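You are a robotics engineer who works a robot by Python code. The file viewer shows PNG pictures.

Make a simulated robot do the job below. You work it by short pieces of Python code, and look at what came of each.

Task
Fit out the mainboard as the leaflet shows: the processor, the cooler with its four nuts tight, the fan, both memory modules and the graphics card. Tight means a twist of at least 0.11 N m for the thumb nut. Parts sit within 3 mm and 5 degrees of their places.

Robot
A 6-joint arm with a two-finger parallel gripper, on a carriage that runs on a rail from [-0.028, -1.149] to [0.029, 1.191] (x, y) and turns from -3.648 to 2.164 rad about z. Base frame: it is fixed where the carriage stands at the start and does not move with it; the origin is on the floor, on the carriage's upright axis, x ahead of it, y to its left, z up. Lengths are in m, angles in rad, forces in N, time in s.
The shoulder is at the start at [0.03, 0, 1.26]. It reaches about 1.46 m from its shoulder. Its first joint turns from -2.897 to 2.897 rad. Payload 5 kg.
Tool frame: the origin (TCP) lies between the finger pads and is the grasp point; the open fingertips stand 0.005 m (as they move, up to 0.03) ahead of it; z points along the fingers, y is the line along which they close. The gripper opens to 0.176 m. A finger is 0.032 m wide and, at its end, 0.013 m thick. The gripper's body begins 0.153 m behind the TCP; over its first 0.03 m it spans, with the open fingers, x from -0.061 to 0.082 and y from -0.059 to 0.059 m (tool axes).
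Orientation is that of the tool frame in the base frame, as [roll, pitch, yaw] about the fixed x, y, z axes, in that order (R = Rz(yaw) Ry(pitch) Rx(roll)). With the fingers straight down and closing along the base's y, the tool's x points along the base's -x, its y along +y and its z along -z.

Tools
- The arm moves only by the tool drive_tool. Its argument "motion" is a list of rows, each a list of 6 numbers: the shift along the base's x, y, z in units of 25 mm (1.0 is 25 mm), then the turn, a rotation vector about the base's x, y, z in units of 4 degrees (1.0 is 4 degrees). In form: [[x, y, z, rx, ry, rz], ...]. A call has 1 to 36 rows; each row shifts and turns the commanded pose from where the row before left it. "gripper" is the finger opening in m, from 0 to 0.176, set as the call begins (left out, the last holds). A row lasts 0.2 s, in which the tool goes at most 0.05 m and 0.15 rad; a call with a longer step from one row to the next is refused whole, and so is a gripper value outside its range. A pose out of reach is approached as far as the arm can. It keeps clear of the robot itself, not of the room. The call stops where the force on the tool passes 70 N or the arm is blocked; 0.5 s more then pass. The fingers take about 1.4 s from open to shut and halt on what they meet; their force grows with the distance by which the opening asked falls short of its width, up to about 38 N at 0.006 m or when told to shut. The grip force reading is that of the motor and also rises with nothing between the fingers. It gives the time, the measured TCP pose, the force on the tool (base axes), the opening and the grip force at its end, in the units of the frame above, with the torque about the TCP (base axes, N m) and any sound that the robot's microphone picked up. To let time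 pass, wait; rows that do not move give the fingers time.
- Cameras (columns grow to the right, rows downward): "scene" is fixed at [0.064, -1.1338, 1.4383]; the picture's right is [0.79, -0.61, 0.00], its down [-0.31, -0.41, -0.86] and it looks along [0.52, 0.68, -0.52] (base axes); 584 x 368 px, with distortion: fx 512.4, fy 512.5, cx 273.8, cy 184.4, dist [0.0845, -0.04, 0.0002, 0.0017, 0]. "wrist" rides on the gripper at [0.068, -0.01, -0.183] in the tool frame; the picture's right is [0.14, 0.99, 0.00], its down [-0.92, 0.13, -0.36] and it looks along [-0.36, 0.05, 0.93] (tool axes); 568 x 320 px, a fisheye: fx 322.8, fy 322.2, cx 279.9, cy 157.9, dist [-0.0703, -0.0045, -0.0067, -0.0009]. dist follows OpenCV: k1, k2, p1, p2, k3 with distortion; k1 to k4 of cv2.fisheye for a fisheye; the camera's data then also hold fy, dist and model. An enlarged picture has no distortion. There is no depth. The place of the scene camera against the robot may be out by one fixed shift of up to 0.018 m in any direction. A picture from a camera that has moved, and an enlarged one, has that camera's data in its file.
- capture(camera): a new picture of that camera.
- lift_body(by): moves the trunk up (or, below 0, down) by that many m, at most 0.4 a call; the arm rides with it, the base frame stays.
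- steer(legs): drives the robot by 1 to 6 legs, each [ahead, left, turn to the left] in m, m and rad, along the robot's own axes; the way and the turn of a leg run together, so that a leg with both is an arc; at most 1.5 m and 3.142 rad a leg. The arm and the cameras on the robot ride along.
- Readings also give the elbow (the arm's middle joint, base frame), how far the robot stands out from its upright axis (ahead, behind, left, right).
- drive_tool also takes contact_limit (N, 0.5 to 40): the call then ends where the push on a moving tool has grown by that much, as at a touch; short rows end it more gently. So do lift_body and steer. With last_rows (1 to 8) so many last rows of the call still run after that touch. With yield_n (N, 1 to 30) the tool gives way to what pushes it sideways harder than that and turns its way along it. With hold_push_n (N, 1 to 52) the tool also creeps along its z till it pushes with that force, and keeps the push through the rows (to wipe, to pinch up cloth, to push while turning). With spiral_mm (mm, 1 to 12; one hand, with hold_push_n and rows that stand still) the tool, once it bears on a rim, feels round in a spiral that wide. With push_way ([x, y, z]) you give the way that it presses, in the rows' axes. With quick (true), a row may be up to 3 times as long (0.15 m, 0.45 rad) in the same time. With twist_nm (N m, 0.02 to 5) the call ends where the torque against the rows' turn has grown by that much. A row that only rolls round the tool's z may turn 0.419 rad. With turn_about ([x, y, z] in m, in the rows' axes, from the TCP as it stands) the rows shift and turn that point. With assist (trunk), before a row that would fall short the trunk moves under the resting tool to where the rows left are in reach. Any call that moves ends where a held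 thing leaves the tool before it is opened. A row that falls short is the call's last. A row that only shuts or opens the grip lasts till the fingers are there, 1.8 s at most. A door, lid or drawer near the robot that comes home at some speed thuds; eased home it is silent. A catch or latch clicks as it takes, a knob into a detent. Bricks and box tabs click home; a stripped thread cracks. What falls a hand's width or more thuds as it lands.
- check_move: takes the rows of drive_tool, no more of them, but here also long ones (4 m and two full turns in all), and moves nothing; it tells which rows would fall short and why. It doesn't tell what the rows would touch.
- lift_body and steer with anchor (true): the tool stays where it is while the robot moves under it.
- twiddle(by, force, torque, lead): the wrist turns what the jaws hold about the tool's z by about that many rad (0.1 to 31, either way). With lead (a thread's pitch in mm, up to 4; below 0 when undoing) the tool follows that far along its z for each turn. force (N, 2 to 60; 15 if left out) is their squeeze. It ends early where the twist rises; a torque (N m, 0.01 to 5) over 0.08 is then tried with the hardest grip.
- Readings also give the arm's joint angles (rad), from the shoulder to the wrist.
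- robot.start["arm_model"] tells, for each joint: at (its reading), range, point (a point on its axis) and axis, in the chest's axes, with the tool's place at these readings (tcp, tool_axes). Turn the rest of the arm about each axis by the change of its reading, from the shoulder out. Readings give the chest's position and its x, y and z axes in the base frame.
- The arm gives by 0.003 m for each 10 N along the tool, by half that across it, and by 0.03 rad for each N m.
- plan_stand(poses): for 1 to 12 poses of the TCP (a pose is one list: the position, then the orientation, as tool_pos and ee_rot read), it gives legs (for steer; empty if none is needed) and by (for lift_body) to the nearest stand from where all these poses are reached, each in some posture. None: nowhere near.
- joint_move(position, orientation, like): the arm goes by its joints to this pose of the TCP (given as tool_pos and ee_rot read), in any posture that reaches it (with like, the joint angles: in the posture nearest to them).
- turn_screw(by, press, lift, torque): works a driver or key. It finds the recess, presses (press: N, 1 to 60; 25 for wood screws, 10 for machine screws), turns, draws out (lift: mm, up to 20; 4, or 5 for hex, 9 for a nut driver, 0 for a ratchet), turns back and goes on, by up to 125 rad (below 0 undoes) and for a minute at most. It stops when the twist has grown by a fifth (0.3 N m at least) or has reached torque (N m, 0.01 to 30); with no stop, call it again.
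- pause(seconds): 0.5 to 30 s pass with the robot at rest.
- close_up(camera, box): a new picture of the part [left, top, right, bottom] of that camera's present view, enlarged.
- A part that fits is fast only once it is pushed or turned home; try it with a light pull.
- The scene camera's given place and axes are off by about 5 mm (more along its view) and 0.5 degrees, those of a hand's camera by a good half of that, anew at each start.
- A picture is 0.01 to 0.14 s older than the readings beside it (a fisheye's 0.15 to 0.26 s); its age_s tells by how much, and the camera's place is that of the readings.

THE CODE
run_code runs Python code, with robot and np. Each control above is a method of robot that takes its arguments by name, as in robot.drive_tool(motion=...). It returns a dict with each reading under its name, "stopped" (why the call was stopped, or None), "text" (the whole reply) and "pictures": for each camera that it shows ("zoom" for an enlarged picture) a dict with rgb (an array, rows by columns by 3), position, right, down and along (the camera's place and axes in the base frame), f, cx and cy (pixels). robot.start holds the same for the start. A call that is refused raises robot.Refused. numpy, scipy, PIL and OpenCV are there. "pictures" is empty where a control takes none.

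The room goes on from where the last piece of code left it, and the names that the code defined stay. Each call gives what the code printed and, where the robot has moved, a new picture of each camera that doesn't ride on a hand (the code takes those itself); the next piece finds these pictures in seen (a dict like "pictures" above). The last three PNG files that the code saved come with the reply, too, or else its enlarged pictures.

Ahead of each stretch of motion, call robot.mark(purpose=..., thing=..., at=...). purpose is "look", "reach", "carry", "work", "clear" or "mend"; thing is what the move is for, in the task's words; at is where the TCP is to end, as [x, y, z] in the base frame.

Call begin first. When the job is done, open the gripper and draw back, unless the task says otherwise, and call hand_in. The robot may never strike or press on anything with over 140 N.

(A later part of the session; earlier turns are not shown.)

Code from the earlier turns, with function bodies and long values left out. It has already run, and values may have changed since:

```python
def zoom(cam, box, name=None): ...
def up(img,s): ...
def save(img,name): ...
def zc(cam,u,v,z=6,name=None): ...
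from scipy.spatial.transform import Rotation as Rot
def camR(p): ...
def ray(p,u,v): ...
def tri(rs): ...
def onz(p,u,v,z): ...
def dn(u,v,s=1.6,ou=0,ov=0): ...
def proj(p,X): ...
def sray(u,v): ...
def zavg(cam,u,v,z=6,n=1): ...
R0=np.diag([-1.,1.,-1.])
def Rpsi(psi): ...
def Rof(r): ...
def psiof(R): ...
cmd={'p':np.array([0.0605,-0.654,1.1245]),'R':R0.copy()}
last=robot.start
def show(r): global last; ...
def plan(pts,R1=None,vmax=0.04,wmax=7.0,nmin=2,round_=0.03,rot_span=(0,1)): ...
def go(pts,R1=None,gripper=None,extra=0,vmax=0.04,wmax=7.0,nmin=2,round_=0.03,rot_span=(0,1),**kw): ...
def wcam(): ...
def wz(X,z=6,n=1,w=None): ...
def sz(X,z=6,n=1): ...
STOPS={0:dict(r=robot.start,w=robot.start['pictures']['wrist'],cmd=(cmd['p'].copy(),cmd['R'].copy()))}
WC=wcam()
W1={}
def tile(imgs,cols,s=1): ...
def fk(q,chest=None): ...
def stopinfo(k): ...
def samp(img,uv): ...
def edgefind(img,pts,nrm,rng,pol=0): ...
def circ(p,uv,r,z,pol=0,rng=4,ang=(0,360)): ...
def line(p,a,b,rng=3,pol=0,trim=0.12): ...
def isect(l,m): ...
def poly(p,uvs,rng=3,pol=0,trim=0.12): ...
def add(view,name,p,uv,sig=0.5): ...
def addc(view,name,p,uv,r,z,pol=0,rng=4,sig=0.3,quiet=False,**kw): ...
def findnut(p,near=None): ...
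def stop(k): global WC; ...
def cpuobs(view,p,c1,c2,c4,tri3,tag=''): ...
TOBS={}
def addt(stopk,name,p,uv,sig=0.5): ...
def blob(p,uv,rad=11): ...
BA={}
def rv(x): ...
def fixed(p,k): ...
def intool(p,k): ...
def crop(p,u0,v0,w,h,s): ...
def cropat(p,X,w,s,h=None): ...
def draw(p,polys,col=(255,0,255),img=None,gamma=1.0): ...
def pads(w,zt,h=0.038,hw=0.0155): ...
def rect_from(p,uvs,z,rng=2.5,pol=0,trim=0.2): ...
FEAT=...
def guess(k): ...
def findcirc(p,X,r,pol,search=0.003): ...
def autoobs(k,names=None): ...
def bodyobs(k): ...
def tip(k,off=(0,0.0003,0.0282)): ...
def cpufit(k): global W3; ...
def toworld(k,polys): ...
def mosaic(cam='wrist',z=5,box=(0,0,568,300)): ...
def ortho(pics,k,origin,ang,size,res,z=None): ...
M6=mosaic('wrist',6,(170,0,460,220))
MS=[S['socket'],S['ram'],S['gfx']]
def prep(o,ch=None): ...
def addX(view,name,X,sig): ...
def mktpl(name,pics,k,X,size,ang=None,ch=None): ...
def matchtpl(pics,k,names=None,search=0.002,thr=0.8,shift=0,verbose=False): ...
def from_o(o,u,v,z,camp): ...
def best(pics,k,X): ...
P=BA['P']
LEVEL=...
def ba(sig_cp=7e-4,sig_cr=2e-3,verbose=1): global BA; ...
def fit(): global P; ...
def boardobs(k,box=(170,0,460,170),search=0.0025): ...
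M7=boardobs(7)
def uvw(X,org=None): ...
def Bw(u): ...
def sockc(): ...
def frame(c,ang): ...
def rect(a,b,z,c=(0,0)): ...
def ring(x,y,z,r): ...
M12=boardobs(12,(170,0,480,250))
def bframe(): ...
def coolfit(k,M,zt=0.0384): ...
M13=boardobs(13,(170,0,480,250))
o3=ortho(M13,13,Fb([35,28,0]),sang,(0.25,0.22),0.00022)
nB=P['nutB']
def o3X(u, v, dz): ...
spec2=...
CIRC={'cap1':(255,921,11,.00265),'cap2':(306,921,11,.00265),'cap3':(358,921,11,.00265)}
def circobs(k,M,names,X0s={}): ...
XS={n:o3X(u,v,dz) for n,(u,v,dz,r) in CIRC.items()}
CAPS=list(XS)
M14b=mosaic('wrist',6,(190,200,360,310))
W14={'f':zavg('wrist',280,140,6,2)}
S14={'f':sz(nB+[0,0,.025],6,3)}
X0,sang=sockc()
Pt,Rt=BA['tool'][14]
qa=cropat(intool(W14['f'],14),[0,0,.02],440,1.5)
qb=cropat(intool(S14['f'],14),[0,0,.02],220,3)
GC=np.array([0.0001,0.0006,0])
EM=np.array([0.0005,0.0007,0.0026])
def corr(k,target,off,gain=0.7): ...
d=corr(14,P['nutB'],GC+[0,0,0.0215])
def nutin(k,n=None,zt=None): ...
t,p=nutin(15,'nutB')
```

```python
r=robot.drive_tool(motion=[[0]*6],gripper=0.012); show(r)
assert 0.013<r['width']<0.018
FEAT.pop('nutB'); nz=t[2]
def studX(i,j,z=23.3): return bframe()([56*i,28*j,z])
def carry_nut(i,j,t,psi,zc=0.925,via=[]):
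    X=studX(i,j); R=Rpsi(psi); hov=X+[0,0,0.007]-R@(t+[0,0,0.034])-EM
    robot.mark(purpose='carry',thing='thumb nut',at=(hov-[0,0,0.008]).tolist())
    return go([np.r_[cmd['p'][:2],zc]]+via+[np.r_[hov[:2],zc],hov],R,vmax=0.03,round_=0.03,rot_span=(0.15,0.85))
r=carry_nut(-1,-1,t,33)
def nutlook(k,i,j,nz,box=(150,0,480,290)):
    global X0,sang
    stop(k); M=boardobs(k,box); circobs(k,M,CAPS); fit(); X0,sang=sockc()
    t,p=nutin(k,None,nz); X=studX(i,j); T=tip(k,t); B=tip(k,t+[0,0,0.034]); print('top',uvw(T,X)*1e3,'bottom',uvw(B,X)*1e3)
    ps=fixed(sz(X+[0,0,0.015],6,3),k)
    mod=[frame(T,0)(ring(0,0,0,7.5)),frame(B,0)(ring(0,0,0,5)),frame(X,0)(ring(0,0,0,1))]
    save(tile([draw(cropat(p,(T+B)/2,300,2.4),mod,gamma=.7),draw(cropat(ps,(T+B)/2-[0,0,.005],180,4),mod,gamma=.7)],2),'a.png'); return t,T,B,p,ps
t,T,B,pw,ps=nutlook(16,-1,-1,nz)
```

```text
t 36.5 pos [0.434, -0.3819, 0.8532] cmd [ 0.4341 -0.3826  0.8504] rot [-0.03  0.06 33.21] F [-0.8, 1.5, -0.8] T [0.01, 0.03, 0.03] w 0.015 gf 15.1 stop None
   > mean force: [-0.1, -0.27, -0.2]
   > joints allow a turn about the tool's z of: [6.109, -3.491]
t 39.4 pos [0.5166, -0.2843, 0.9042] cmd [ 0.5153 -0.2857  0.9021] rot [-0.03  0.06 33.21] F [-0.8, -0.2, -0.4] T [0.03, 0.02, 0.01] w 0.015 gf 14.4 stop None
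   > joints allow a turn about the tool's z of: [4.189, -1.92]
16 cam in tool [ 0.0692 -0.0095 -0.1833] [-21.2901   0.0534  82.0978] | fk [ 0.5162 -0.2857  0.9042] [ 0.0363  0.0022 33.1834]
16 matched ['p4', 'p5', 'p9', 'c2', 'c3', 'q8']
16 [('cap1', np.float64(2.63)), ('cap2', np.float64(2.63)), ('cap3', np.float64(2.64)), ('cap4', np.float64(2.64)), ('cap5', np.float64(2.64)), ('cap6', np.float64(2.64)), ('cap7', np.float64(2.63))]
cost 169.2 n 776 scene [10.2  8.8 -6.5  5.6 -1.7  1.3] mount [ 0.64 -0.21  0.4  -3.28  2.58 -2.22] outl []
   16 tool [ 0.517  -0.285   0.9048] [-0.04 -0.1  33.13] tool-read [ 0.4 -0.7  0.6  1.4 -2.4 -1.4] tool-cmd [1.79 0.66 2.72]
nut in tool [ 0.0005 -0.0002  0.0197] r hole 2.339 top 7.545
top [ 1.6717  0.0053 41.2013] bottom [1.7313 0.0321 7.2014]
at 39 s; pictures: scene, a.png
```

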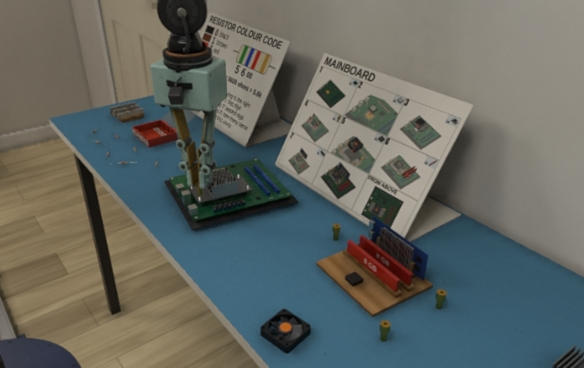

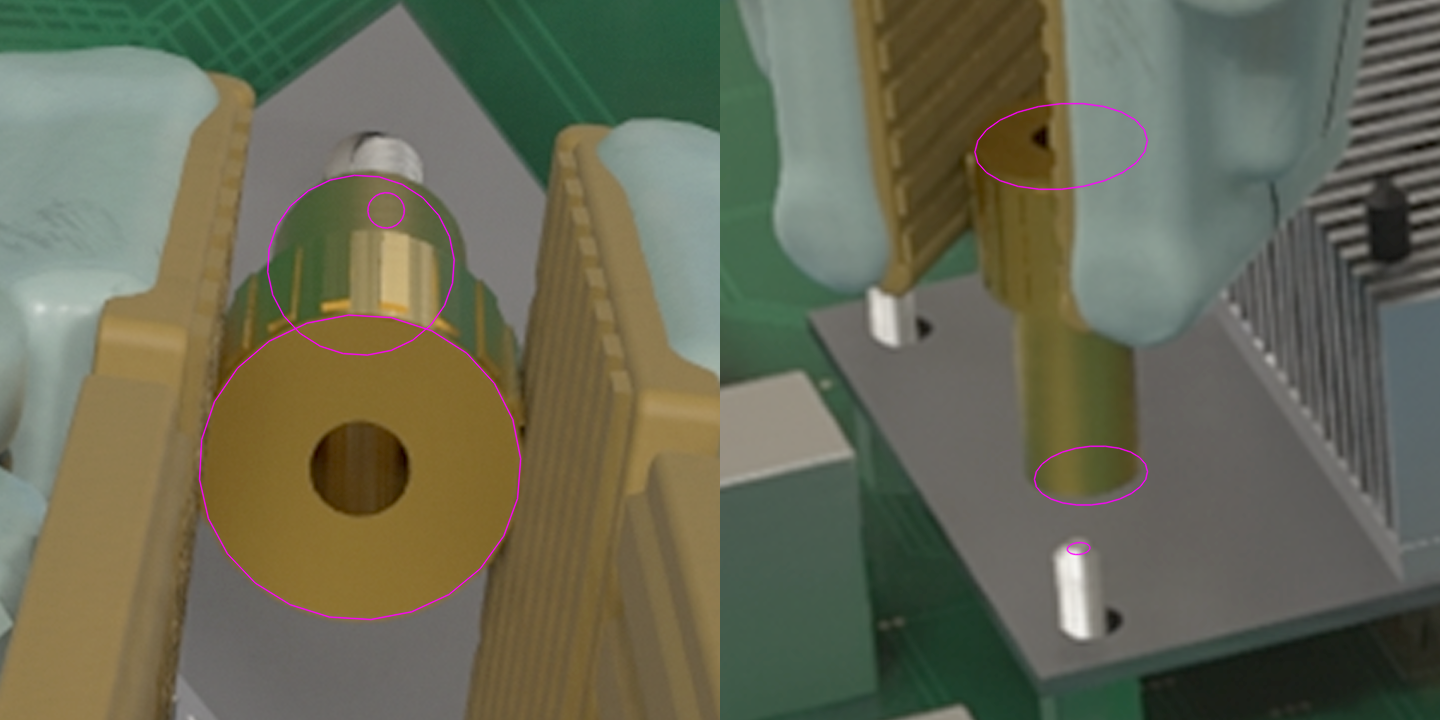

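```python
EM=np.array([0.0013,0.0008,0.0025])
d=Bw([-0.0011,-0.0001,0])
def touch(d,depth,limit,first=0.003,vmax=0.002):
    p0=cmd['p'].copy(); rows,_,_=plan([p0+d+[0,0,-first],p0+d+[0,0,-depth]],None,vmax,round_=0.002)
    r=go([p0+d+[0,0,-first],p0+d+[0,0,-depth]],vmax=vmax,round_=0.002,contact_limit=limit)
    if r['stopped']: cmd['p'][2]=(r['tool_pos'][2]+fk(r['joint angles'],r['chest position'])[0][2]+0.0012)/2-EM[2]
    return r
r=touch(d,0.018,4)
t,T,B,pw,ps=nutlook(17,-1,-1,nz)
```

```text
t 41.9 pos [0.5153, -0.2848, 0.8926] cmd [ 0.5142 -0.2856  0.8841] rot [-0.03  0.06 33.21] F [-0.5, 0.7, -0.5] T [-0.04, -0.02, 0.0] w 0.015 gf 14.1 stop stopped in row 10: the force on the tool changed by as much as was asked; the commanded pose now lies on the row's line, as far along as the tool got
   > joints allow a turn about the tool's z of: [4.189, -2.094]
   > stopped in row 10: the force on the tool changed by as much as was asked; the commanded pose now lies on the row's line, as far along as the tool got
17 cam in tool [ 0.0674 -0.0084 -0.1825] [-21.316    0.0313  82.1716] | fk [ 0.5148 -0.2849  0.8912] [ 0.0842  0.0346 33.1257]
17 matched ['GRA', 'p5', 'p6', 'p9', 'c2', 'c3', 'q8']
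17 [('cap1', np.float64(2.65)), ('cap2', np.float64(2.64)), ('cap3', np.float64(2.65)), ('cap4', np.float64(2.65)), ('cap5', np.float64(2.65)), ('cap6', np.float64(2.65)), ('cap7', np.float64(2.65))]
cost 174.8 n 804 scene [10.3  8.9 -6.4  5.5 -1.7  1.3] mount [ 0.65 -0.19  0.43 -3.27  2.35 -2.04] outl []
   17 tool [ 0.5157 -0.2845  0.892 ] [-0.01 -0.04 33.02] tool-read [ 0.4  0.3 -0.6  1.3 -1.3 -3.2] tool-cmd [1.58 1.1  1.99]
nut in tool [ 0.0008 -0.0001  0.0197] r hole 2.323 top 7.529
top [-0.0125  0.1804 28.3422] bottom [ 0.0107  0.1945 -5.6578]
at 42 s; pictures: scene, a.png
```

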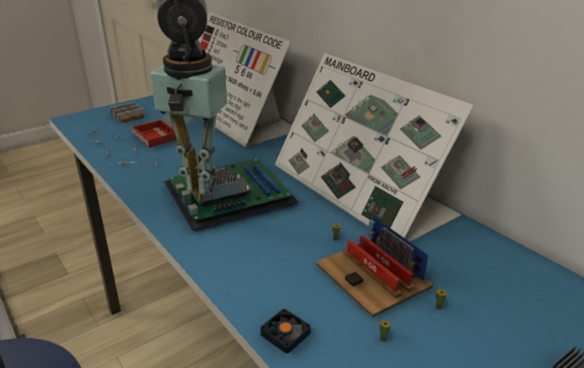

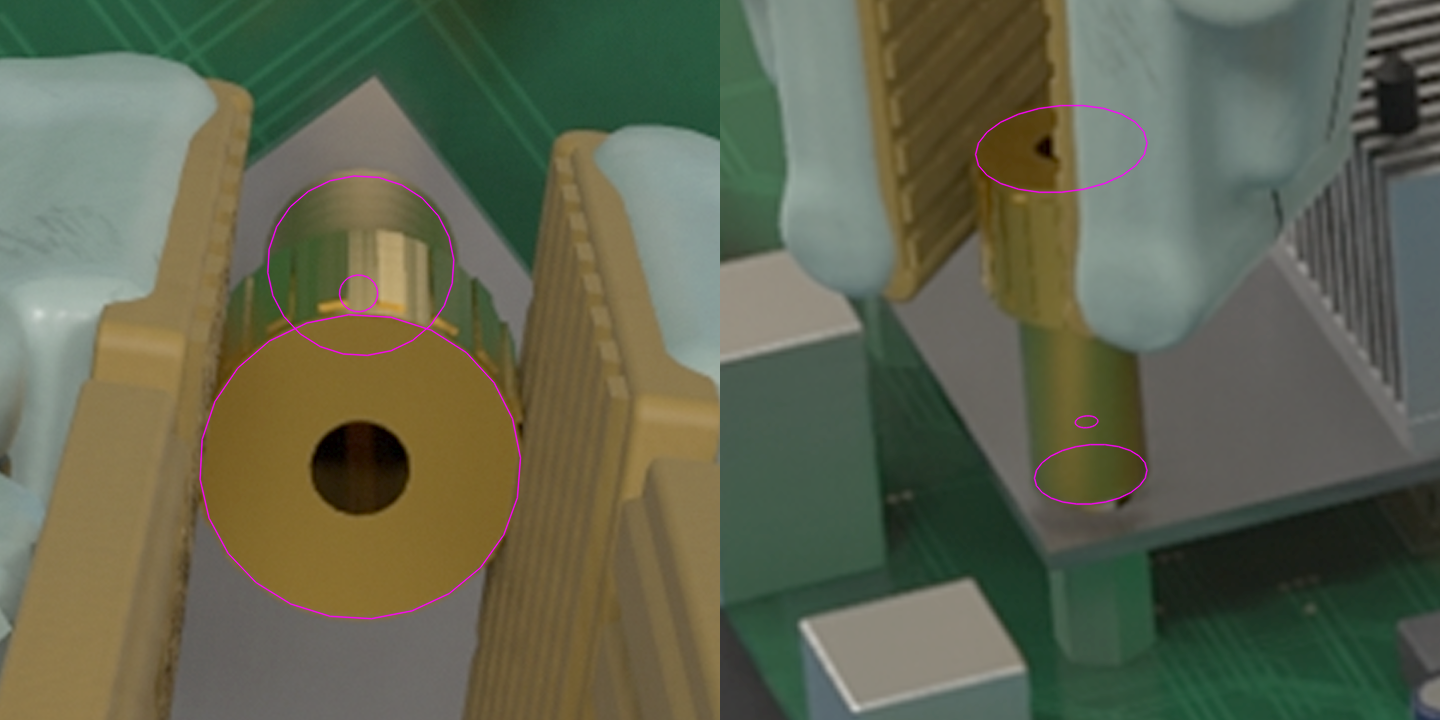

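```python
robot.mark(purpose='work',thing='thumb nut',at=(cmd['p']+[0,0,0.003]).tolist())
r=robot.drive_tool(motion=[[0]*6,[0,0,0.06,0,0,0],[0,0,0.06,0,0,0]],gripper=0.019); cmd['p'][2]+=0.003; show(r)
r=robot.twiddle(by=6.28,force=15,torque=0.17,lead=0.1); show(r)
def sync():
    r=last; cmd['R']=Rpsi(psiof(Rof(r))[2])
sync()
def nuttop(k,i,j,box=(150,0,480,290),newstop=True):
    global X0,sang
    if newstop: stop(k); M=boardobs(k,box); circobs(k,M,CAPS); fit(); X0,sang=sockc()
    X=studX(i,j,50); p=fixed(wz(X),k); uv=findnut(p,proj(p,X)[0]); c,rr,e=circ(p,uv,.0023,X[2],[1,0,0],3); c2,r2,e2=circ(p,c,.00754,X[2],[-1,0,0],3)
    H,e=tri([ray(p,*c),(X,np.array([0,0,1.]))]); pl=studX(i,j,14.9)
    print('nut top over plate (axis) %.2f off %.2f | by size %.2f'%((H[2]-pl[2])*1e3,2e3*e[0],(p['position'][2]-(p['position'][2]-X[2])*.007535/r2-pl[2])*1e3),'tips',uvw(tip(k,GC+[0,0,.0297]),pl)*1e3)
    ps=fixed(sz(X-[0,0,0.015],6,3),k)
    mod=[frame(pl,0)(ring(0,0,34,7.5)),frame(pl,0)(ring(0,0,0,5.2))]
    save(tile([draw(cropat(p,X,300,2.4),mod,gamma=.7),draw(cropat(ps,X-[0,0,.017],180,4),mod,gamma=.7)],2),'a.png'); return p,ps
pw,ps=nuttop(18,-1,-1)
```

```text
t 43.5 pos [0.5164, -0.2854, 0.896] cmd [ 0.5142 -0.2856  0.893 ] rot [ 0.03  0.06 33.21] F [-0.6, 0.1, 0.3] T [-0.03, -0.02, 0.0] w 0.0191 gf 0.0 stop None
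   > joints allow a turn about the tool's z of: [4.189, -1.92]
t 57.6 pos [0.5141, -0.2865, 0.8966] cmd [ 0.5142 -0.2856  0.893 ] rot [  -0.15    0.4  -146.94] F [0.3, 0.2, -0.5] T [-0.01, 0.0, 0.0] w 0.0224 gf 0.0 stop None
   > mean force: [-0.11, -0.22, -0.02]
   > fingers rolled: 6.283
   > strokes: 3
18 cam in tool [ 0.0691 -0.0099 -0.1834] [-21.2264   0.0079  82.1774] | fk [ 0.5148 -0.286   0.895 ] [  -0.0981    0.4402 -146.9976]
18 matched ['p1', 'p2', 'p10', 'p13', 'p14', 'p16', 'c1', 'RAM2', 'key1', 'q1', 'q2', 'q4', 'q5', 'c5']
18 [('cap2', np.float64(2.66)), ('cap3', np.float64(2.66)), ('cap4', np.float64(2.66)), ('cap5', np.float64(2.66)), ('cap6', np.float64(2.66)), ('cap7', np.float64(2.65))]
cost 184.2 n 844 scene [10.2  8.7 -6.5  5.6 -1.7  1.4] mount [ 0.71 -0.37  0.42 -3.37  2.26 -2.01] outl []
   18 tool [ 0.5141 -0.2848  0.8954] [  -0.15    0.39 -147.04] tool-read [ 0.   1.7 -1.2 -0.2  0.2 -1.7] tool-cmd [-0.04  0.73  2.44]
nut top over plate (axis) 36.47 off 0.05 | by size 36.66 tips [ 0.0741 -0.3032 30.0393]
at 58 s; pictures: scene, a.png
```

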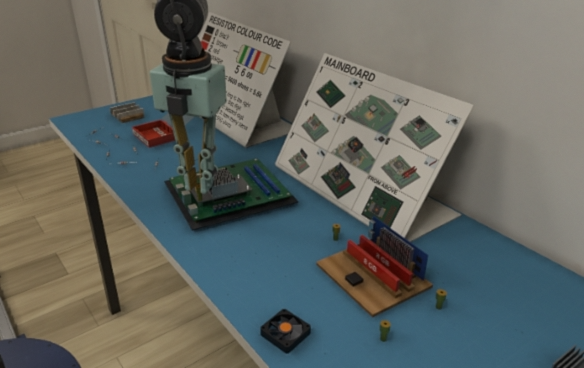

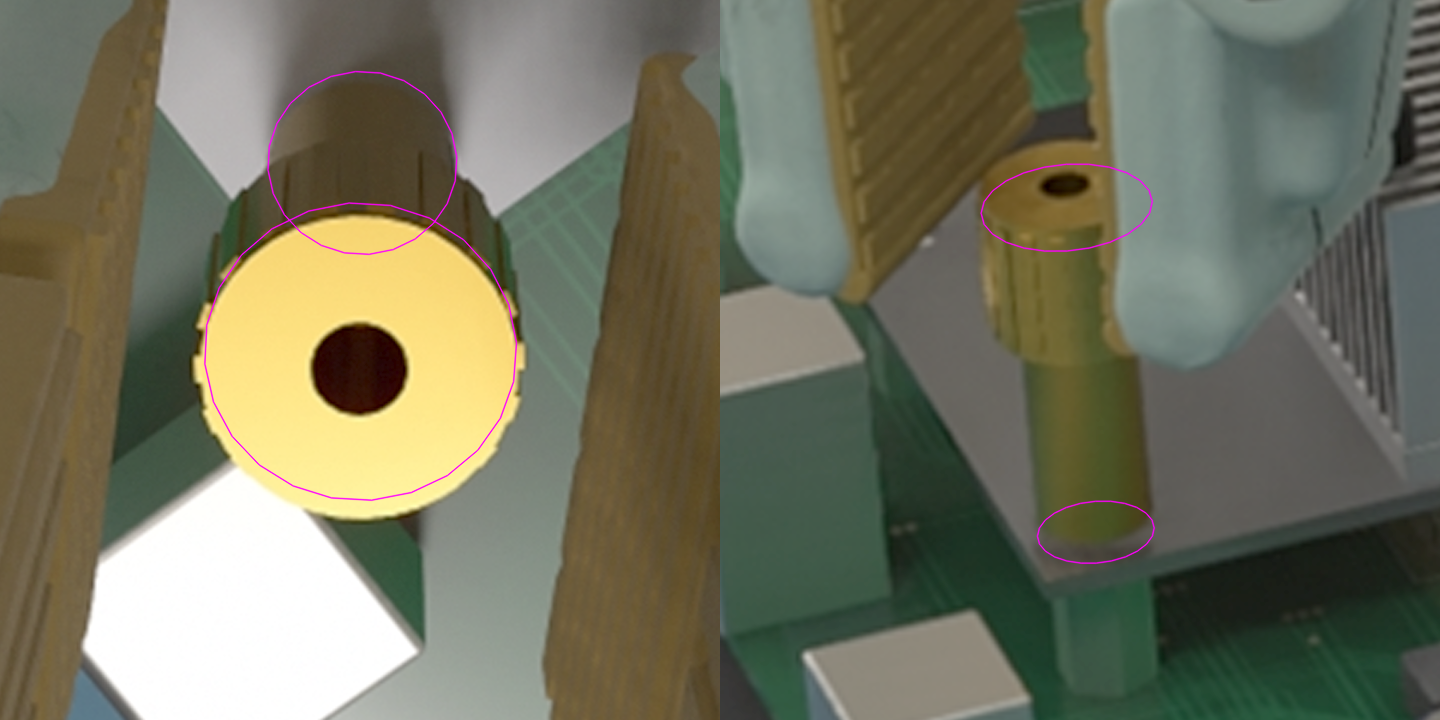

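```python
def scene_top(i,j,ps=None):
    X=studX(i,j,50); ps=ps or fixed(sz(X-[0,0,0.015],6,3),0); uv,s=findcirc(ps,X,.0023,[1,0,0],0.003); c,rr,e=circ(ps,uv,.0023,X[2],[1,0,0],2)
    H,ee=tri([ray(ps,*c),(X,np.array([0,0,1.]))]); print('scene: top over plate %.2f off %.2f (score %.0f r %.2f)'%((H[2]-studX(i,j,14.9)[2])*1e3,2e3*ee[0],s,rr*1e3))
scene_top(-1,-1,ps)
r=robot.twiddle(by=6.28,force=15,torque=0.17,lead=0.2); show(r); sync()
pw,ps=nuttop(19,-1,-1); scene_top(-1,-1,ps)
```

```text
scene: top over plate 36.28 off 0.02 (score 73 r 2.14)
t 75.6 pos [0.5139, -0.286, 0.8948] cmd [ 0.5142 -0.2856  0.893 ] rot [  -0.38   -0.11 -147.63] F [-1.2, -0.6, -1.3] T [0.01, 0.03, 0.02] w 0.0229 gf 0.1 stop None
   > mean force: [0.0, 0.07, 0.06]
   > fingers rolled: 6.283
   > strokes: 3
19 cam in tool [ 0.0693 -0.0108 -0.1843] [-21.1593   0.1728  82.0956] | fk [ 0.5141 -0.2864  0.8947] [  -0.2355    0.0142 -147.5812]
19 matched ['p1', 'p2', 'p10', 'p13', 'p14', 'p16', 'c1', 'RAM2', 'q1', 'q2', 'q4', 'q5', 'c5']
19 [('cap2', np.float64(2.65)), ('cap3', np.float64(2.65)), ('cap4', np.float64(2.65)), ('cap5', np.float64(2.65)), ('cap6', np.float64(2.65)), ('cap7', np.float64(2.65))]
cost 189.5 n 882 scene [10.2  8.7 -6.5  5.7 -1.8  1.4] mount [ 0.75 -0.43  0.36 -3.49  2.28 -2.03] outl []
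   19 tool [ 0.5139 -0.2851  0.8947] [  -0.27   -0.08 -147.6 ] tool-read [ 0.   0.9 -0.1 -1.2 -1.5  0.4] tool-cmd [-0.24  0.48  1.71]
nut top over plate (axis) 35.54 off 0.13 | by size 35.84 tips [-0.2852 -0.7311 29.2361]
scene: top over plate 35.60 off 0.02 (score 72 r 2.12)
at 76 s; pictures: scene, a.png
```

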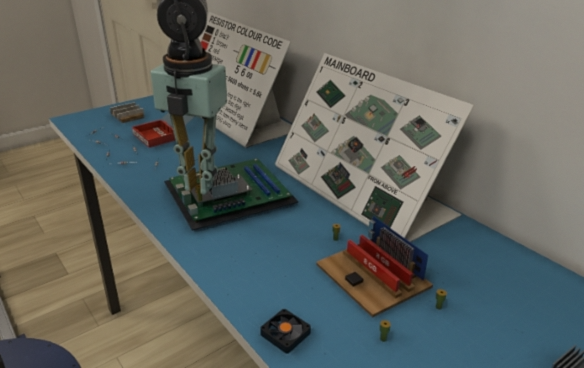

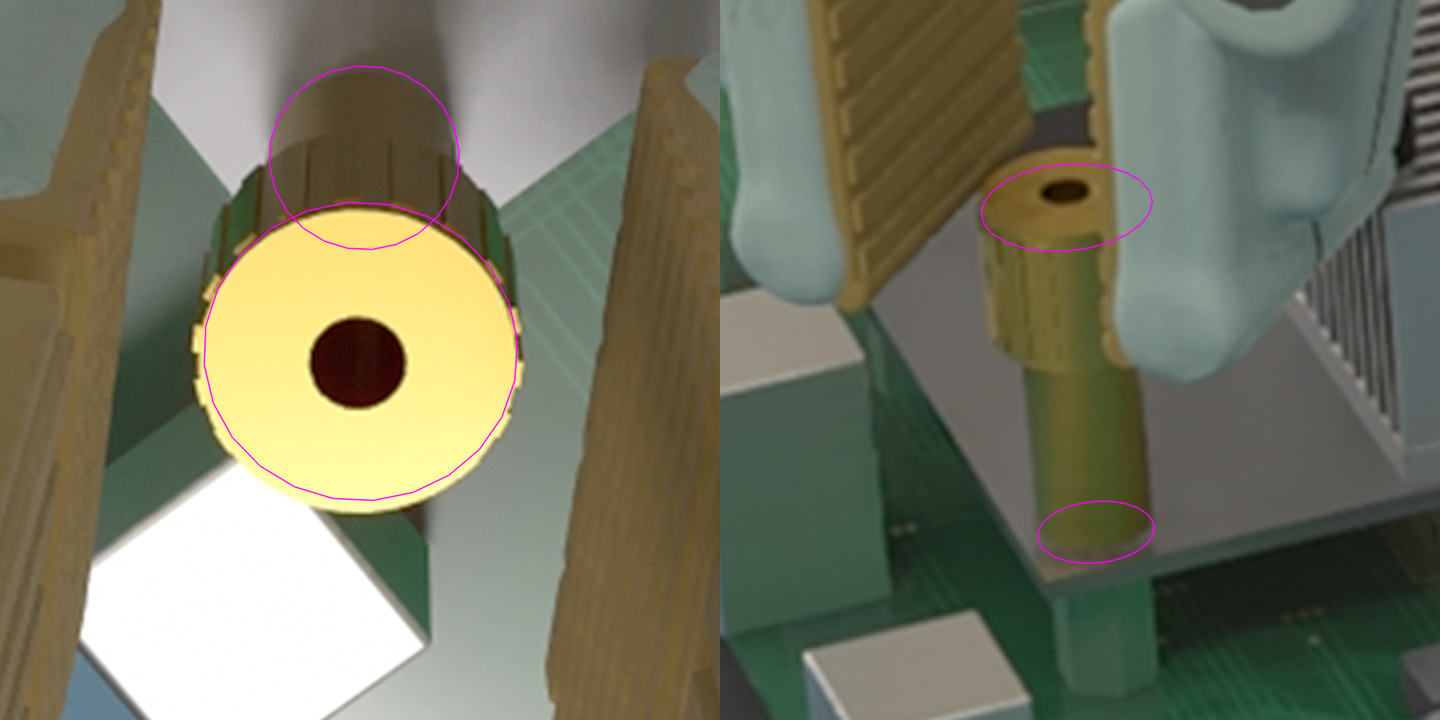

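```python
r=robot.twiddle(by=22,force=15,torque=0.17,lead=0.02); show(r); sync(); print(r['joint angles'])
pw,ps=nuttop(20,-1,-1); scene_top(-1,-1,ps)
```

```text
t 119.6 pos [0.5143, -0.286, 0.8927] cmd [ 0.5142 -0.2856  0.893 ] rot [  0.26   0.97 -15.68] F [-0.4, 0.2, -0.5] T [0.03, 0.02, 0.0] w 0.0222 gf 0.1 stop the twist at the wrist rose to the torque asked for
   > mean force: [-0.28, 0.36, 0.25]
   > fingers rolled: 13.352
   > strokes: 7
   > stopped: the twist at the wrist rose to the torque asked for
[0.534, 0.778, 0.0, 2.29, 0.009, 0.093, -0.269]
20 cam in tool [ 0.0672 -0.0082 -0.1827] [-21.3196   0.0666  82.1355] | fk [ 0.5133 -0.2851  0.8915] [  0.3337   1.0721 -15.6857]
20 matched ['GRA', 'p1', 'p4', 'p6', 'p10', 'p13', 'p14', 'p15', 'p16', 'c1', 'RAM2', 'key1', 'key2', 'q1', 'q2', 'q4', 'q5', 'q8', 'q9', 'gkey', 'c5']
20 [('cap7', np.float64(2.63))]
cost 198.2 n 926 scene [10.3  8.8 -6.4  5.6 -1.7  1.3] mount [ 0.72 -0.36  0.38 -3.39  2.18 -2.04] outl []
   20 tool [ 0.5149 -0.2853  0.8923] [  0.24   0.88 -15.62] tool-read [ 0.6  0.7 -0.4 -0.8 -1.5  0.9] tool-cmd [ 0.72  0.27 -0.65]
nut top over plate (axis) 34.26 off 0.04 | by size 34.00 tips [-0.1945  0.3373 26.8771]
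scene: top over plate 30.77 off 0.85 (score -0 r 2.09)
at 120 s; pictures: scene, a.png
```

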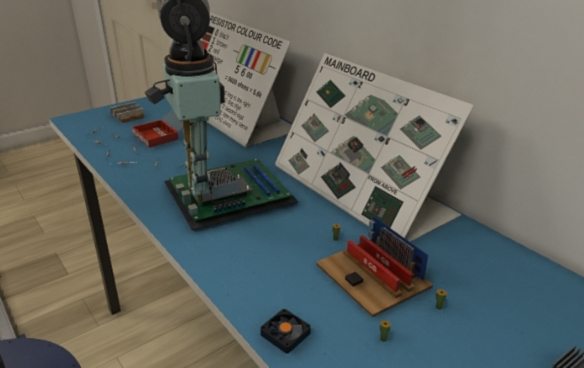

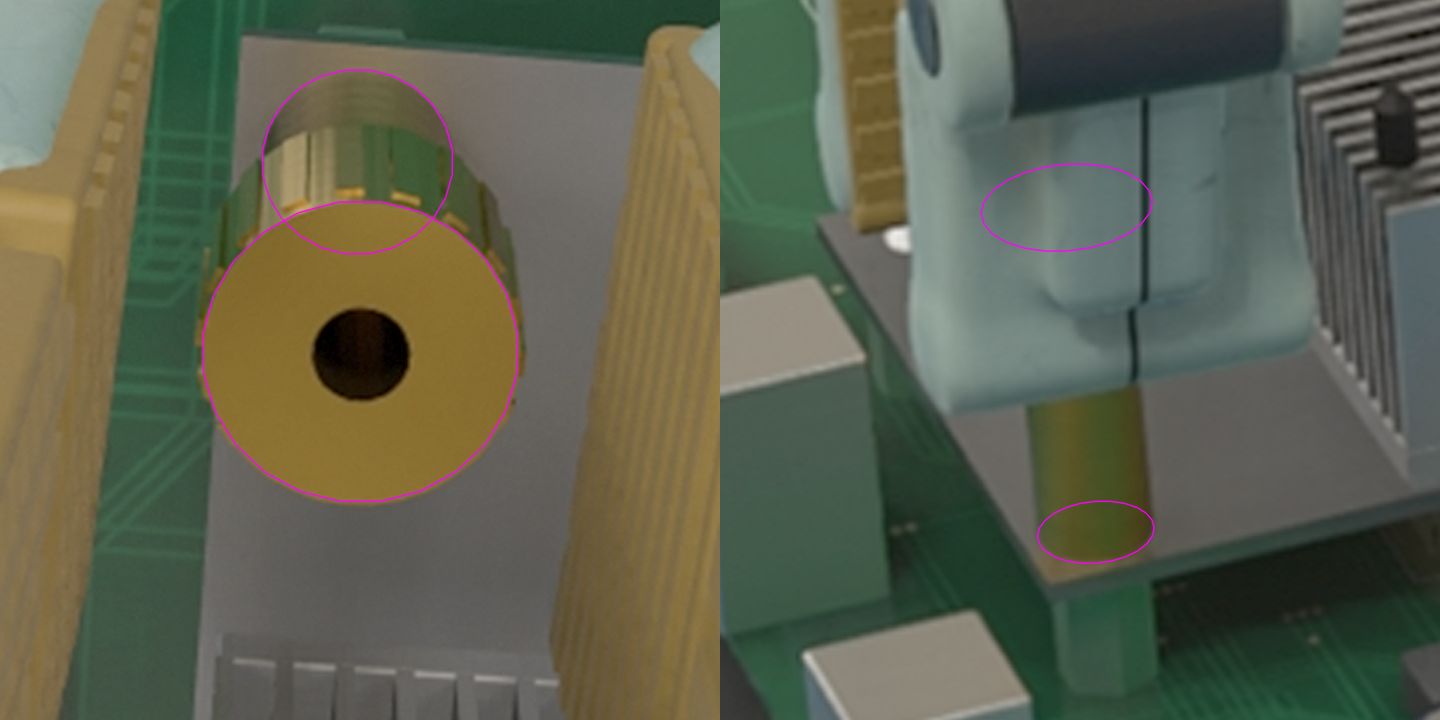

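```python
def sync(k=None,g=0.7):
    k=max(STOPS) if k is None else k
    Pt,Rt=BA['tool'][k]; e=psiof(Rt); cmd['p']=Pt-EM; cmd['R']=Rot.from_euler('xyz',e*[g,g,1],degrees=True).as_matrix()@R0
def nk(): return max(STOPS)+1
def reach_nut(n,psi,depth=0.0052,via=[],zc=0.93):
    X=P[n]; R=Rpsi(psi); tgt=X-R@(GC+[0,0,0.0295-depth])-EM
    robot.mark(purpose='reach',thing='thumb nut',at=tgt.tolist())
    r=go([np.r_[cmd['p'][:2],zc]]+via+[np.r_[tgt[:2],zc],tgt+[0,0,0.016]],R,gripper=0.030,vmax=0.035,round_=0.04,rot_span=(0.15,0.85))
    k=nk(); stop(k); autoobs(k); fit(); t,p=nutin(k,n); return k,t,p
sync(20)
k,t,p=reach_nut('nutC',10)
save(tile([WC['rgb'],sz(P['nutC'])['rgb']],2,1.2),'a.png')
```

```text
t 122.7 pos [0.6875, -0.5307, 0.8733] cmd [ 0.6856 -0.5312  0.8707] rot [ 0.38  0.4  10.  ] F [0.1, 0.1, -0.6] T [0.04, 0.07, 0.0] w 0.0302 gf 0.0 stop None
   > joints allow a turn about the tool's z of: [3.84, -2.094]
21 cam in tool [ 0.0681 -0.0085 -0.1839] [-21.3418   0.109   81.9806] | fk [ 0.6877 -0.5303  0.8732] [ 0.4575  0.3981 10.0938]
seen ['nutC', 'nutD', 'cap1', 'cap2', 'cap3', 'cap4', 'cap5', 'cap6', 'cap7']
cost 206.0 n 944 scene [10.2  8.9 -6.6  5.7 -1.8  1.2] mount [ 0.71 -0.38  0.35 -3.56  2.2  -2.09] outl []
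   21 tool [ 0.6879 -0.53    0.8751] [ 0.52  0.39 10.14] tool-read [0.4 0.7 1.8 2.5 0.2 2.4] tool-cmd [2.2  1.18 4.35]
nut in tool [ 0.0008 -0.0006  0.0422] r hole 2.319 top 7.541
at 123 s; pictures: scene, a.png
```

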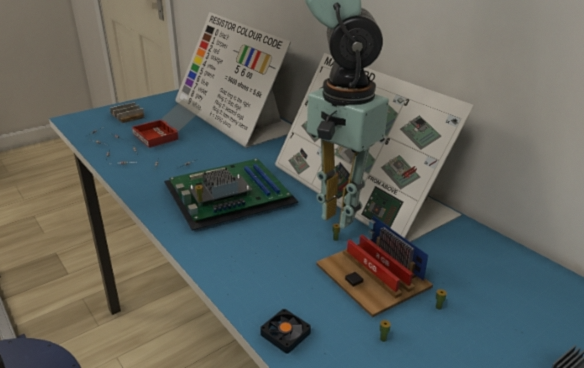

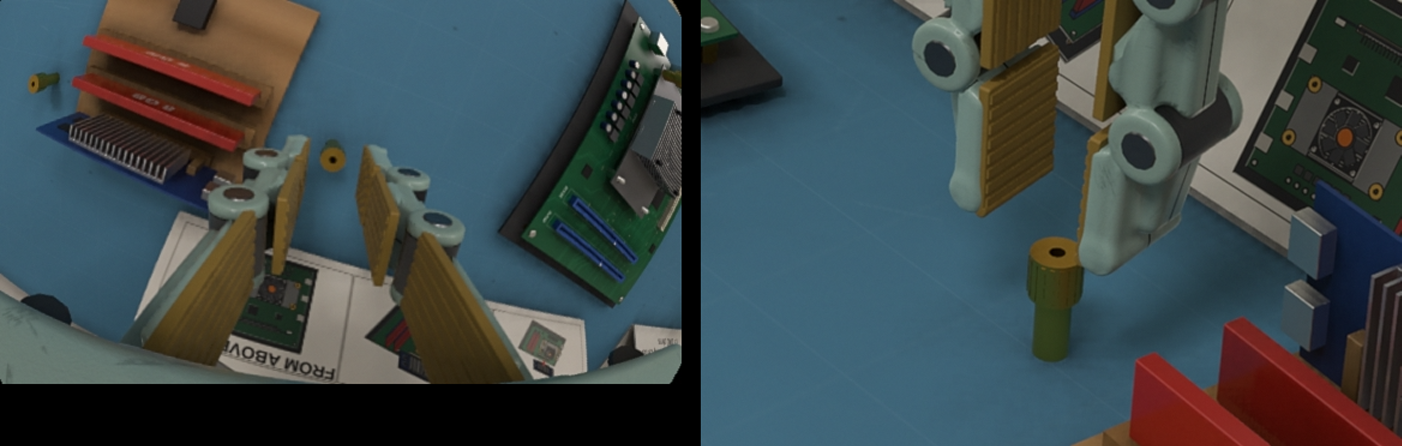

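```python
M21=mosaic('wrist',6,(20,0,280,180)); L21=zavg('wrist',225,245,6,2)
def level(k,g=0.6):
    e=psiof(BA['tool'][k][1]); c=psiof(cmd['R']); cmd['R']=Rot.from_euler('xyz',[e[0]*g,e[1]*g,c[2]],degrees=True).as_matrix()@R0
def grip_nut(k,n,psi,depth=0.0052,g=0.6):
    level(k,g); off=GC+[0,0,0.0295-depth]; d=corr(k,P[n],off,0.8)-(Rpsi(psi)-cmd['R'])@off
    r=go([cmd['p']+d*[1,1,0.5],cmd['p']+d],Rpsi(psi),vmax=0.008,round_=0.005)
    k=nk(); stop(k); autoobs(k); fit(); t,p=nutin(k,n); return k,t
k,t=grip_nut(k,'nutC',10)
assert abs(t[0]-GC[0])<0.0012 and abs(t[1]-GC[1])<0.0015 and 0.0225<t[2]<0.0255
r=robot.drive_tool(motion=[[0]*6],gripper=0.012); show(r); assert 0.013<r['width']<0.018
FEAT.pop('nutC'); nz=t[2]; t[1]=GC[1]-0.0002
r=carry_nut(1,1,t,33,zc=0.945)
t,T,B,pw,ps=nutlook(nk(),1,1,nz)
```

```text
t 123.9 pos [0.6856, -0.5321, 0.856] cmd [ 0.6849 -0.5316  0.8528] rot [-0.03 -0.06 10.18] F [0.9, -0.1, -0.2] T [0.02, -0.01, 0.02] w 0.0302 gf 0.0 stop None
   > joints allow a turn about the tool's z of: [3.84, -2.094]
22 cam in tool [ 0.0675 -0.0077 -0.1834] [-21.2027   0.0817  82.2495] | fk [ 0.6862 -0.5312  0.8555] [ 0.0252  0.0221 10.0922]
seen ['nutC', 'nutD', 'cap1', 'cap2', 'cap3', 'cap4', 'cap5', 'cap6', 'cap7']
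cost 211.9 n 962 scene [10.2  9.  -6.7  5.7 -1.8  1.2] mount [ 0.68 -0.36  0.34 -3.54  2.13 -2.  ] outl []
   22 tool [ 0.6865 -0.5316  0.855 ] [-0.05 -0.07 10.11] tool-read [ 0.9  0.5 -1.  -0.2 -0.2 -1.1] tool-cmd [1.61 0.05 2.2 ]
nut in tool [-0.0004  0.0011  0.022 ] r hole 2.317 top 7.527
Traceback (most recent call last):
  File "code42", line 10, in <module>
    assert abs(t[0]-GC[0])<0.0012 and abs(t[1]-GC[1])<0.0015 and 0.0225<t[2]<0.0255
           ^^^^^^^^^^^^^^^^^^^^^^^^^^^^^^^^^^^^^^^^^^^^^^^^^^^^^^^^^^^^^^^^^^^^^^^^
AssertionError
at 124 s; pictures: scene, 515_zoom.png, 516_zoom.png, 517_zoom.png
```

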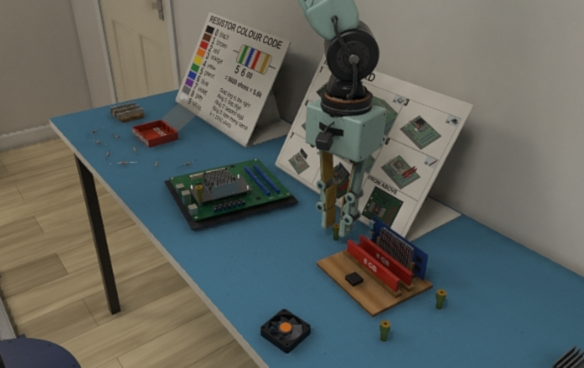

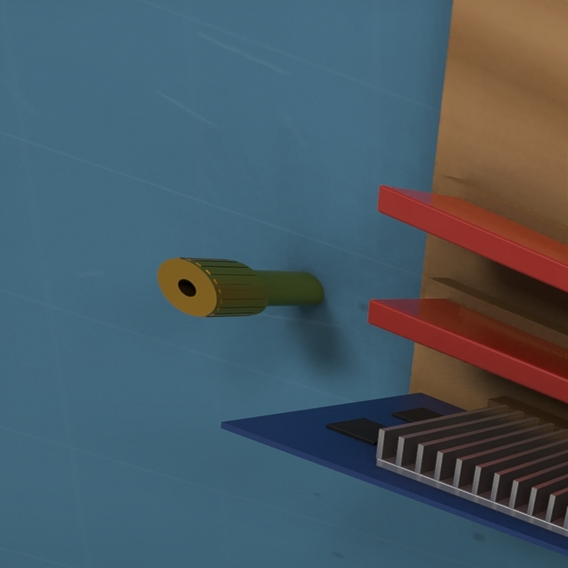

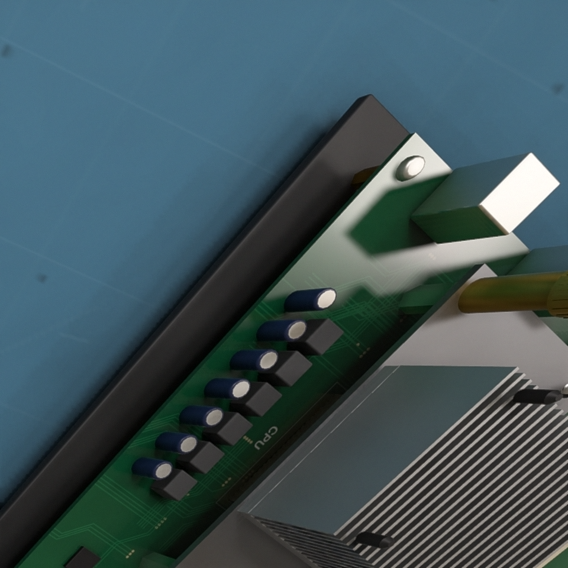

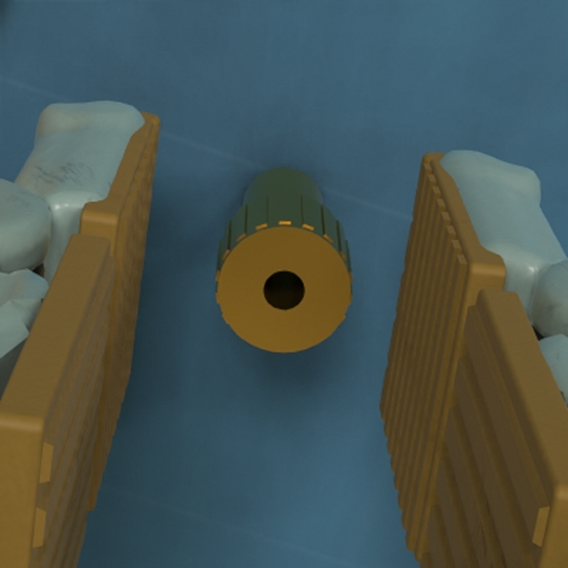

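```python
r=go(cmd['p']+cmd['R']@[-0.0003,0.0009,-0.002])
r=robot.drive_tool(motion=[[0]*6],gripper=0.012); show(r); assert 0.013<r['width']<0.018
FEAT.pop('nutC')
def held_nut(k):
    guess(k) if k not in BA['tool'] else None
    z=0.024
    for _ in range(2):
        X=tip(k,GC+[0,0,z]); p=intool(wz(X),k) if _==0 else p; uv=findnut(p,proj(p,GC+[0,0,z])[0]); c,rr,e=circ(p,uv,.0024,z,[1,0,0],3); c2,r2,e2=circ(p,c,.00754,z,[-1,0,0],3)
        z=p['position'][2]+(z-p['position'][2])*.007535/r2
    t=onz(p,*c,z); print('held nut',t-GC); return t
k=nk(); stop(k); autoobs(k); fit(); t=held_nut(k); nz=(BA['tool'][k][0][2]-P['nutC'][2]+t[2])/2; print(nz); t[2]=nz
assert 0.0215<nz<0.026
r=carry_nut(1,1,t,33,zc=0.945)
t,T,B,pw,ps=nutlook(nk(),1,1,nz)
```

```text
t 124.6 pos [0.6862, -0.5302, 0.8585] cmd [ 0.6851 -0.5307  0.8548] rot [-0.09 -0.06 10.18] F [-1.4, -1.2, 0.7] T [-0.02, -0.01, 0.03] w 0.0302 gf 0.0 stop None
   > joints allow a turn about the tool's z of: [3.84, -2.094]
t 125.5 pos [0.6865, -0.5304, 0.8582] cmd [ 0.6851 -0.5307  0.8548] rot [-0.09 -0.06 10.18] F [0.3, -0.3, 0.0] T [-0.02, -0.01, 0.01] w 0.0148 gf 14.0 stop None
   > mean force: [0.08, 0.14, 0.04]
   > joints allow a turn about the tool's z of: [3.84, -2.094]
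23 cam in tool [ 0.0682 -0.0078 -0.1838] [-21.2734   0.0871  82.1054] | fk [ 0.6867 -0.53    0.8572] [-0.0989 -0.0098 10.1915]
seen ['nutD', 'cap1', 'cap2', 'cap3', 'cap4', 'cap5', 'cap6', 'cap7']
cost 217.3 n 978 scene [10.3  9.1 -6.6  5.6 -1.8  1.2] mount [ 0.66 -0.34  0.32 -3.49  2.05 -1.95] outl []
   23 tool [ 0.687  -0.5302  0.8572] [-0.13 -0.09 10.11] tool-read [ 0.5  0.2 -1.  -0.5 -0.6 -1.1] tool-cmd [1.92 0.51 2.35]
held nut [ 0.0006 -0.0003  0.024 ]
0.024015950708471276
t 129.1 pos [0.6357, -0.2528, 0.9109] cmd [ 0.6354 -0.2544  0.9068] rot [-0.15 -0.06 33.09] F [-0.8, -0.5, -0.5] T [-0.01, -0.04, 0.01] w 0.0148 gf 13.4 stop None
   > joints allow a turn about the tool's z of: [4.014, -2.094]
24 cam in tool [ 0.0674 -0.0081 -0.1836] [-21.1501  -0.0912  82.1725] | fk [ 0.6371 -0.2529  0.9099] [-0.2448  0.0103 33.1062]
24 matched ['GRA', 'p1', 'p2', 'p6', 'p9', 'p10', 'p13', 'p14', 'p15', 'p16', 'c1', 'c2', 'c3', 'RAM2', 'q1', 'q2', 'q4', 'q5', 'q8', 'q9', 'gkey']
24 [('cap5', np.float64(2.65)), ('cap6', np.float64(2.65)), ('cap7', np.float64(2.65))]
cost 227.4 n 1026 scene [10.3  9.  -6.6  5.7 -1.9  1.3] mount [ 0.6  -0.4   0.3  -3.61  2.15 -2.1 ] outl []
   24 tool [ 0.6364 -0.2525  0.9098] [-0.17  0.05 33.1 ] tool-read [ 0.7  0.3 -1.1 -1.4  1.4  0.1] tool-cmd [1.06 1.89 2.98]
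nut in tool [ 0.0006 -0.0003  0.024 ] r hole 2.327 top 7.517
top [-0.3013  1.009  41.4131] bottom [-0.2505  0.9144  7.4132]
at 129 s; pictures: scene, a.png
```

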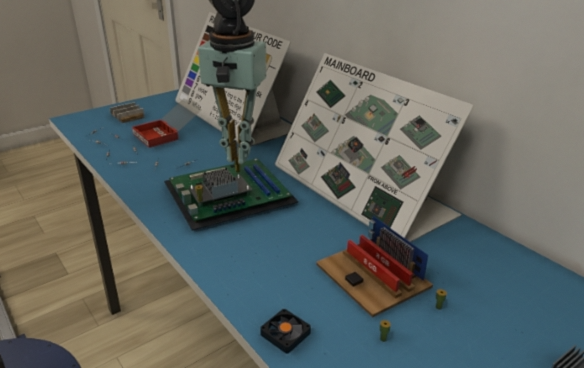

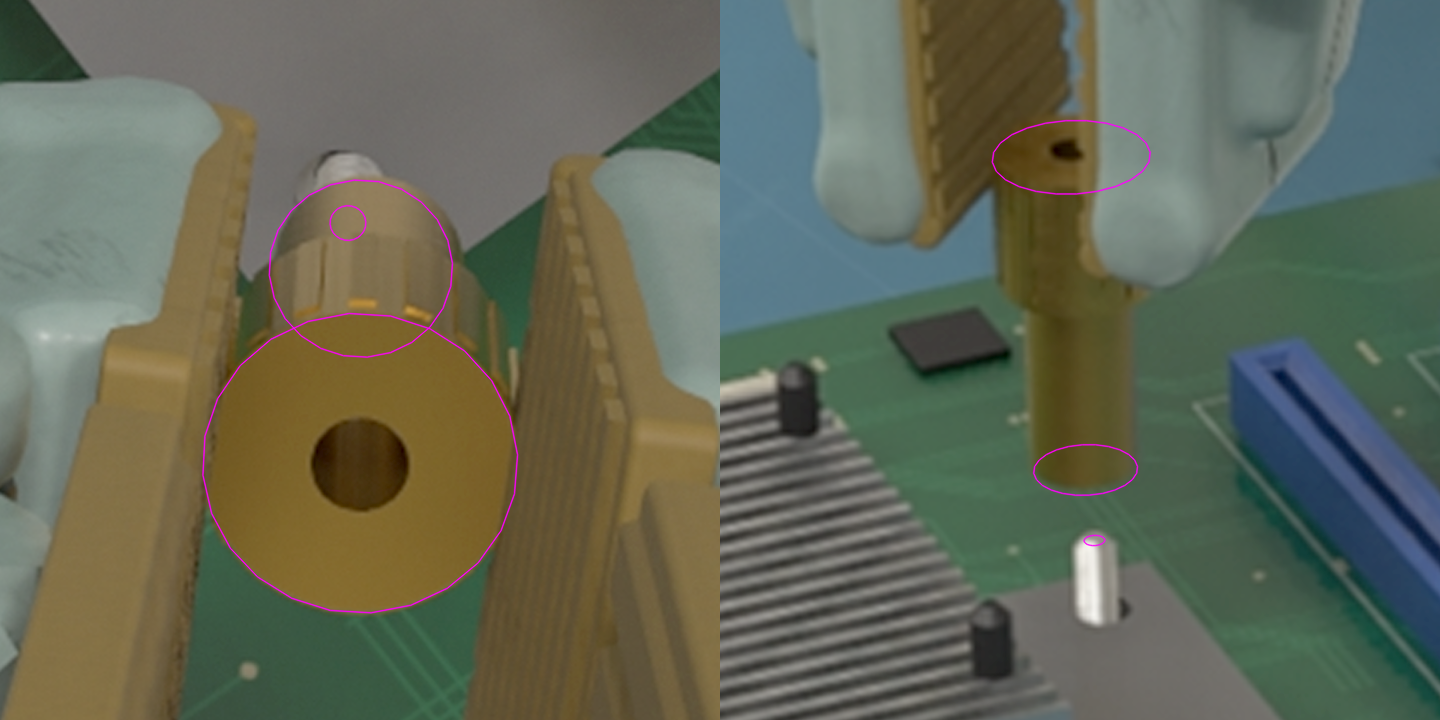

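```python
r=touch(Bw([0.00035,-0.00095,0]),0.017,4)
t,T,B,pw,ps=nutlook(nk(),1,1,nz)
```

```text
t 131.5 pos [0.6362, -0.2538, 0.8956] cmd [ 0.6355 -0.2554  0.8898] rot [-0.15 -0.06 33.09] F [0.6, 0.9, -1.3] T [0.05, -0.03, 0.01] w 0.0141 gf 11.2 stop stopped in row 10: the force on the tool changed by as much as was asked; the commanded pose now lies on the row's line, as far along as the tool got
   > joints allow a turn about the tool's z of: [4.014, -2.094]
   > stopped in row 10: the force on the tool changed by as much as was asked; the commanded pose now lies on the row's line, as far along as the tool got
25 cam in tool [ 0.066  -0.0097 -0.184 ] [-21.1717   0.0591  82.0876] | fk [ 0.6361 -0.2538  0.8949] [-0.1362  0.0547 32.9961]
25 matched ['GRA', 'p1', 'p2', 'p6', 'p9', 'p10', 'p13', 'p14', 'p15', 'p16', 'c1', 'c3', 'RAM2', 'q1', 'q2', 'q4', 'q5', 'q8', 'gkey']
25 [('cap5', np.float64(2.64)), ('cap6', np.float64(2.64)), ('cap7', np.float64(2.64))]
cost 236.5 n 1070 scene [10.2  9.1 -6.5  5.6 -1.8  1.1] mount [ 0.56 -0.33  0.26 -3.41  2.22 -2.  ] outl []
   25 tool [ 0.6367 -0.2535  0.896 ] [-0.26 -0.02 33.17] tool-read [ 0.5  0.3  0.4 -2.  -0.5  1.3] tool-cmd [1.14 1.91 2.64]
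nut in tool [ 0.0004 -0.0002  0.024 ] r hole 2.326 top 7.549
top [ 0.1577  0.2392 27.6016] bottom [ 0.2762  0.1371 -6.398 ]
at 131 s; pictures: scene, a.png
```

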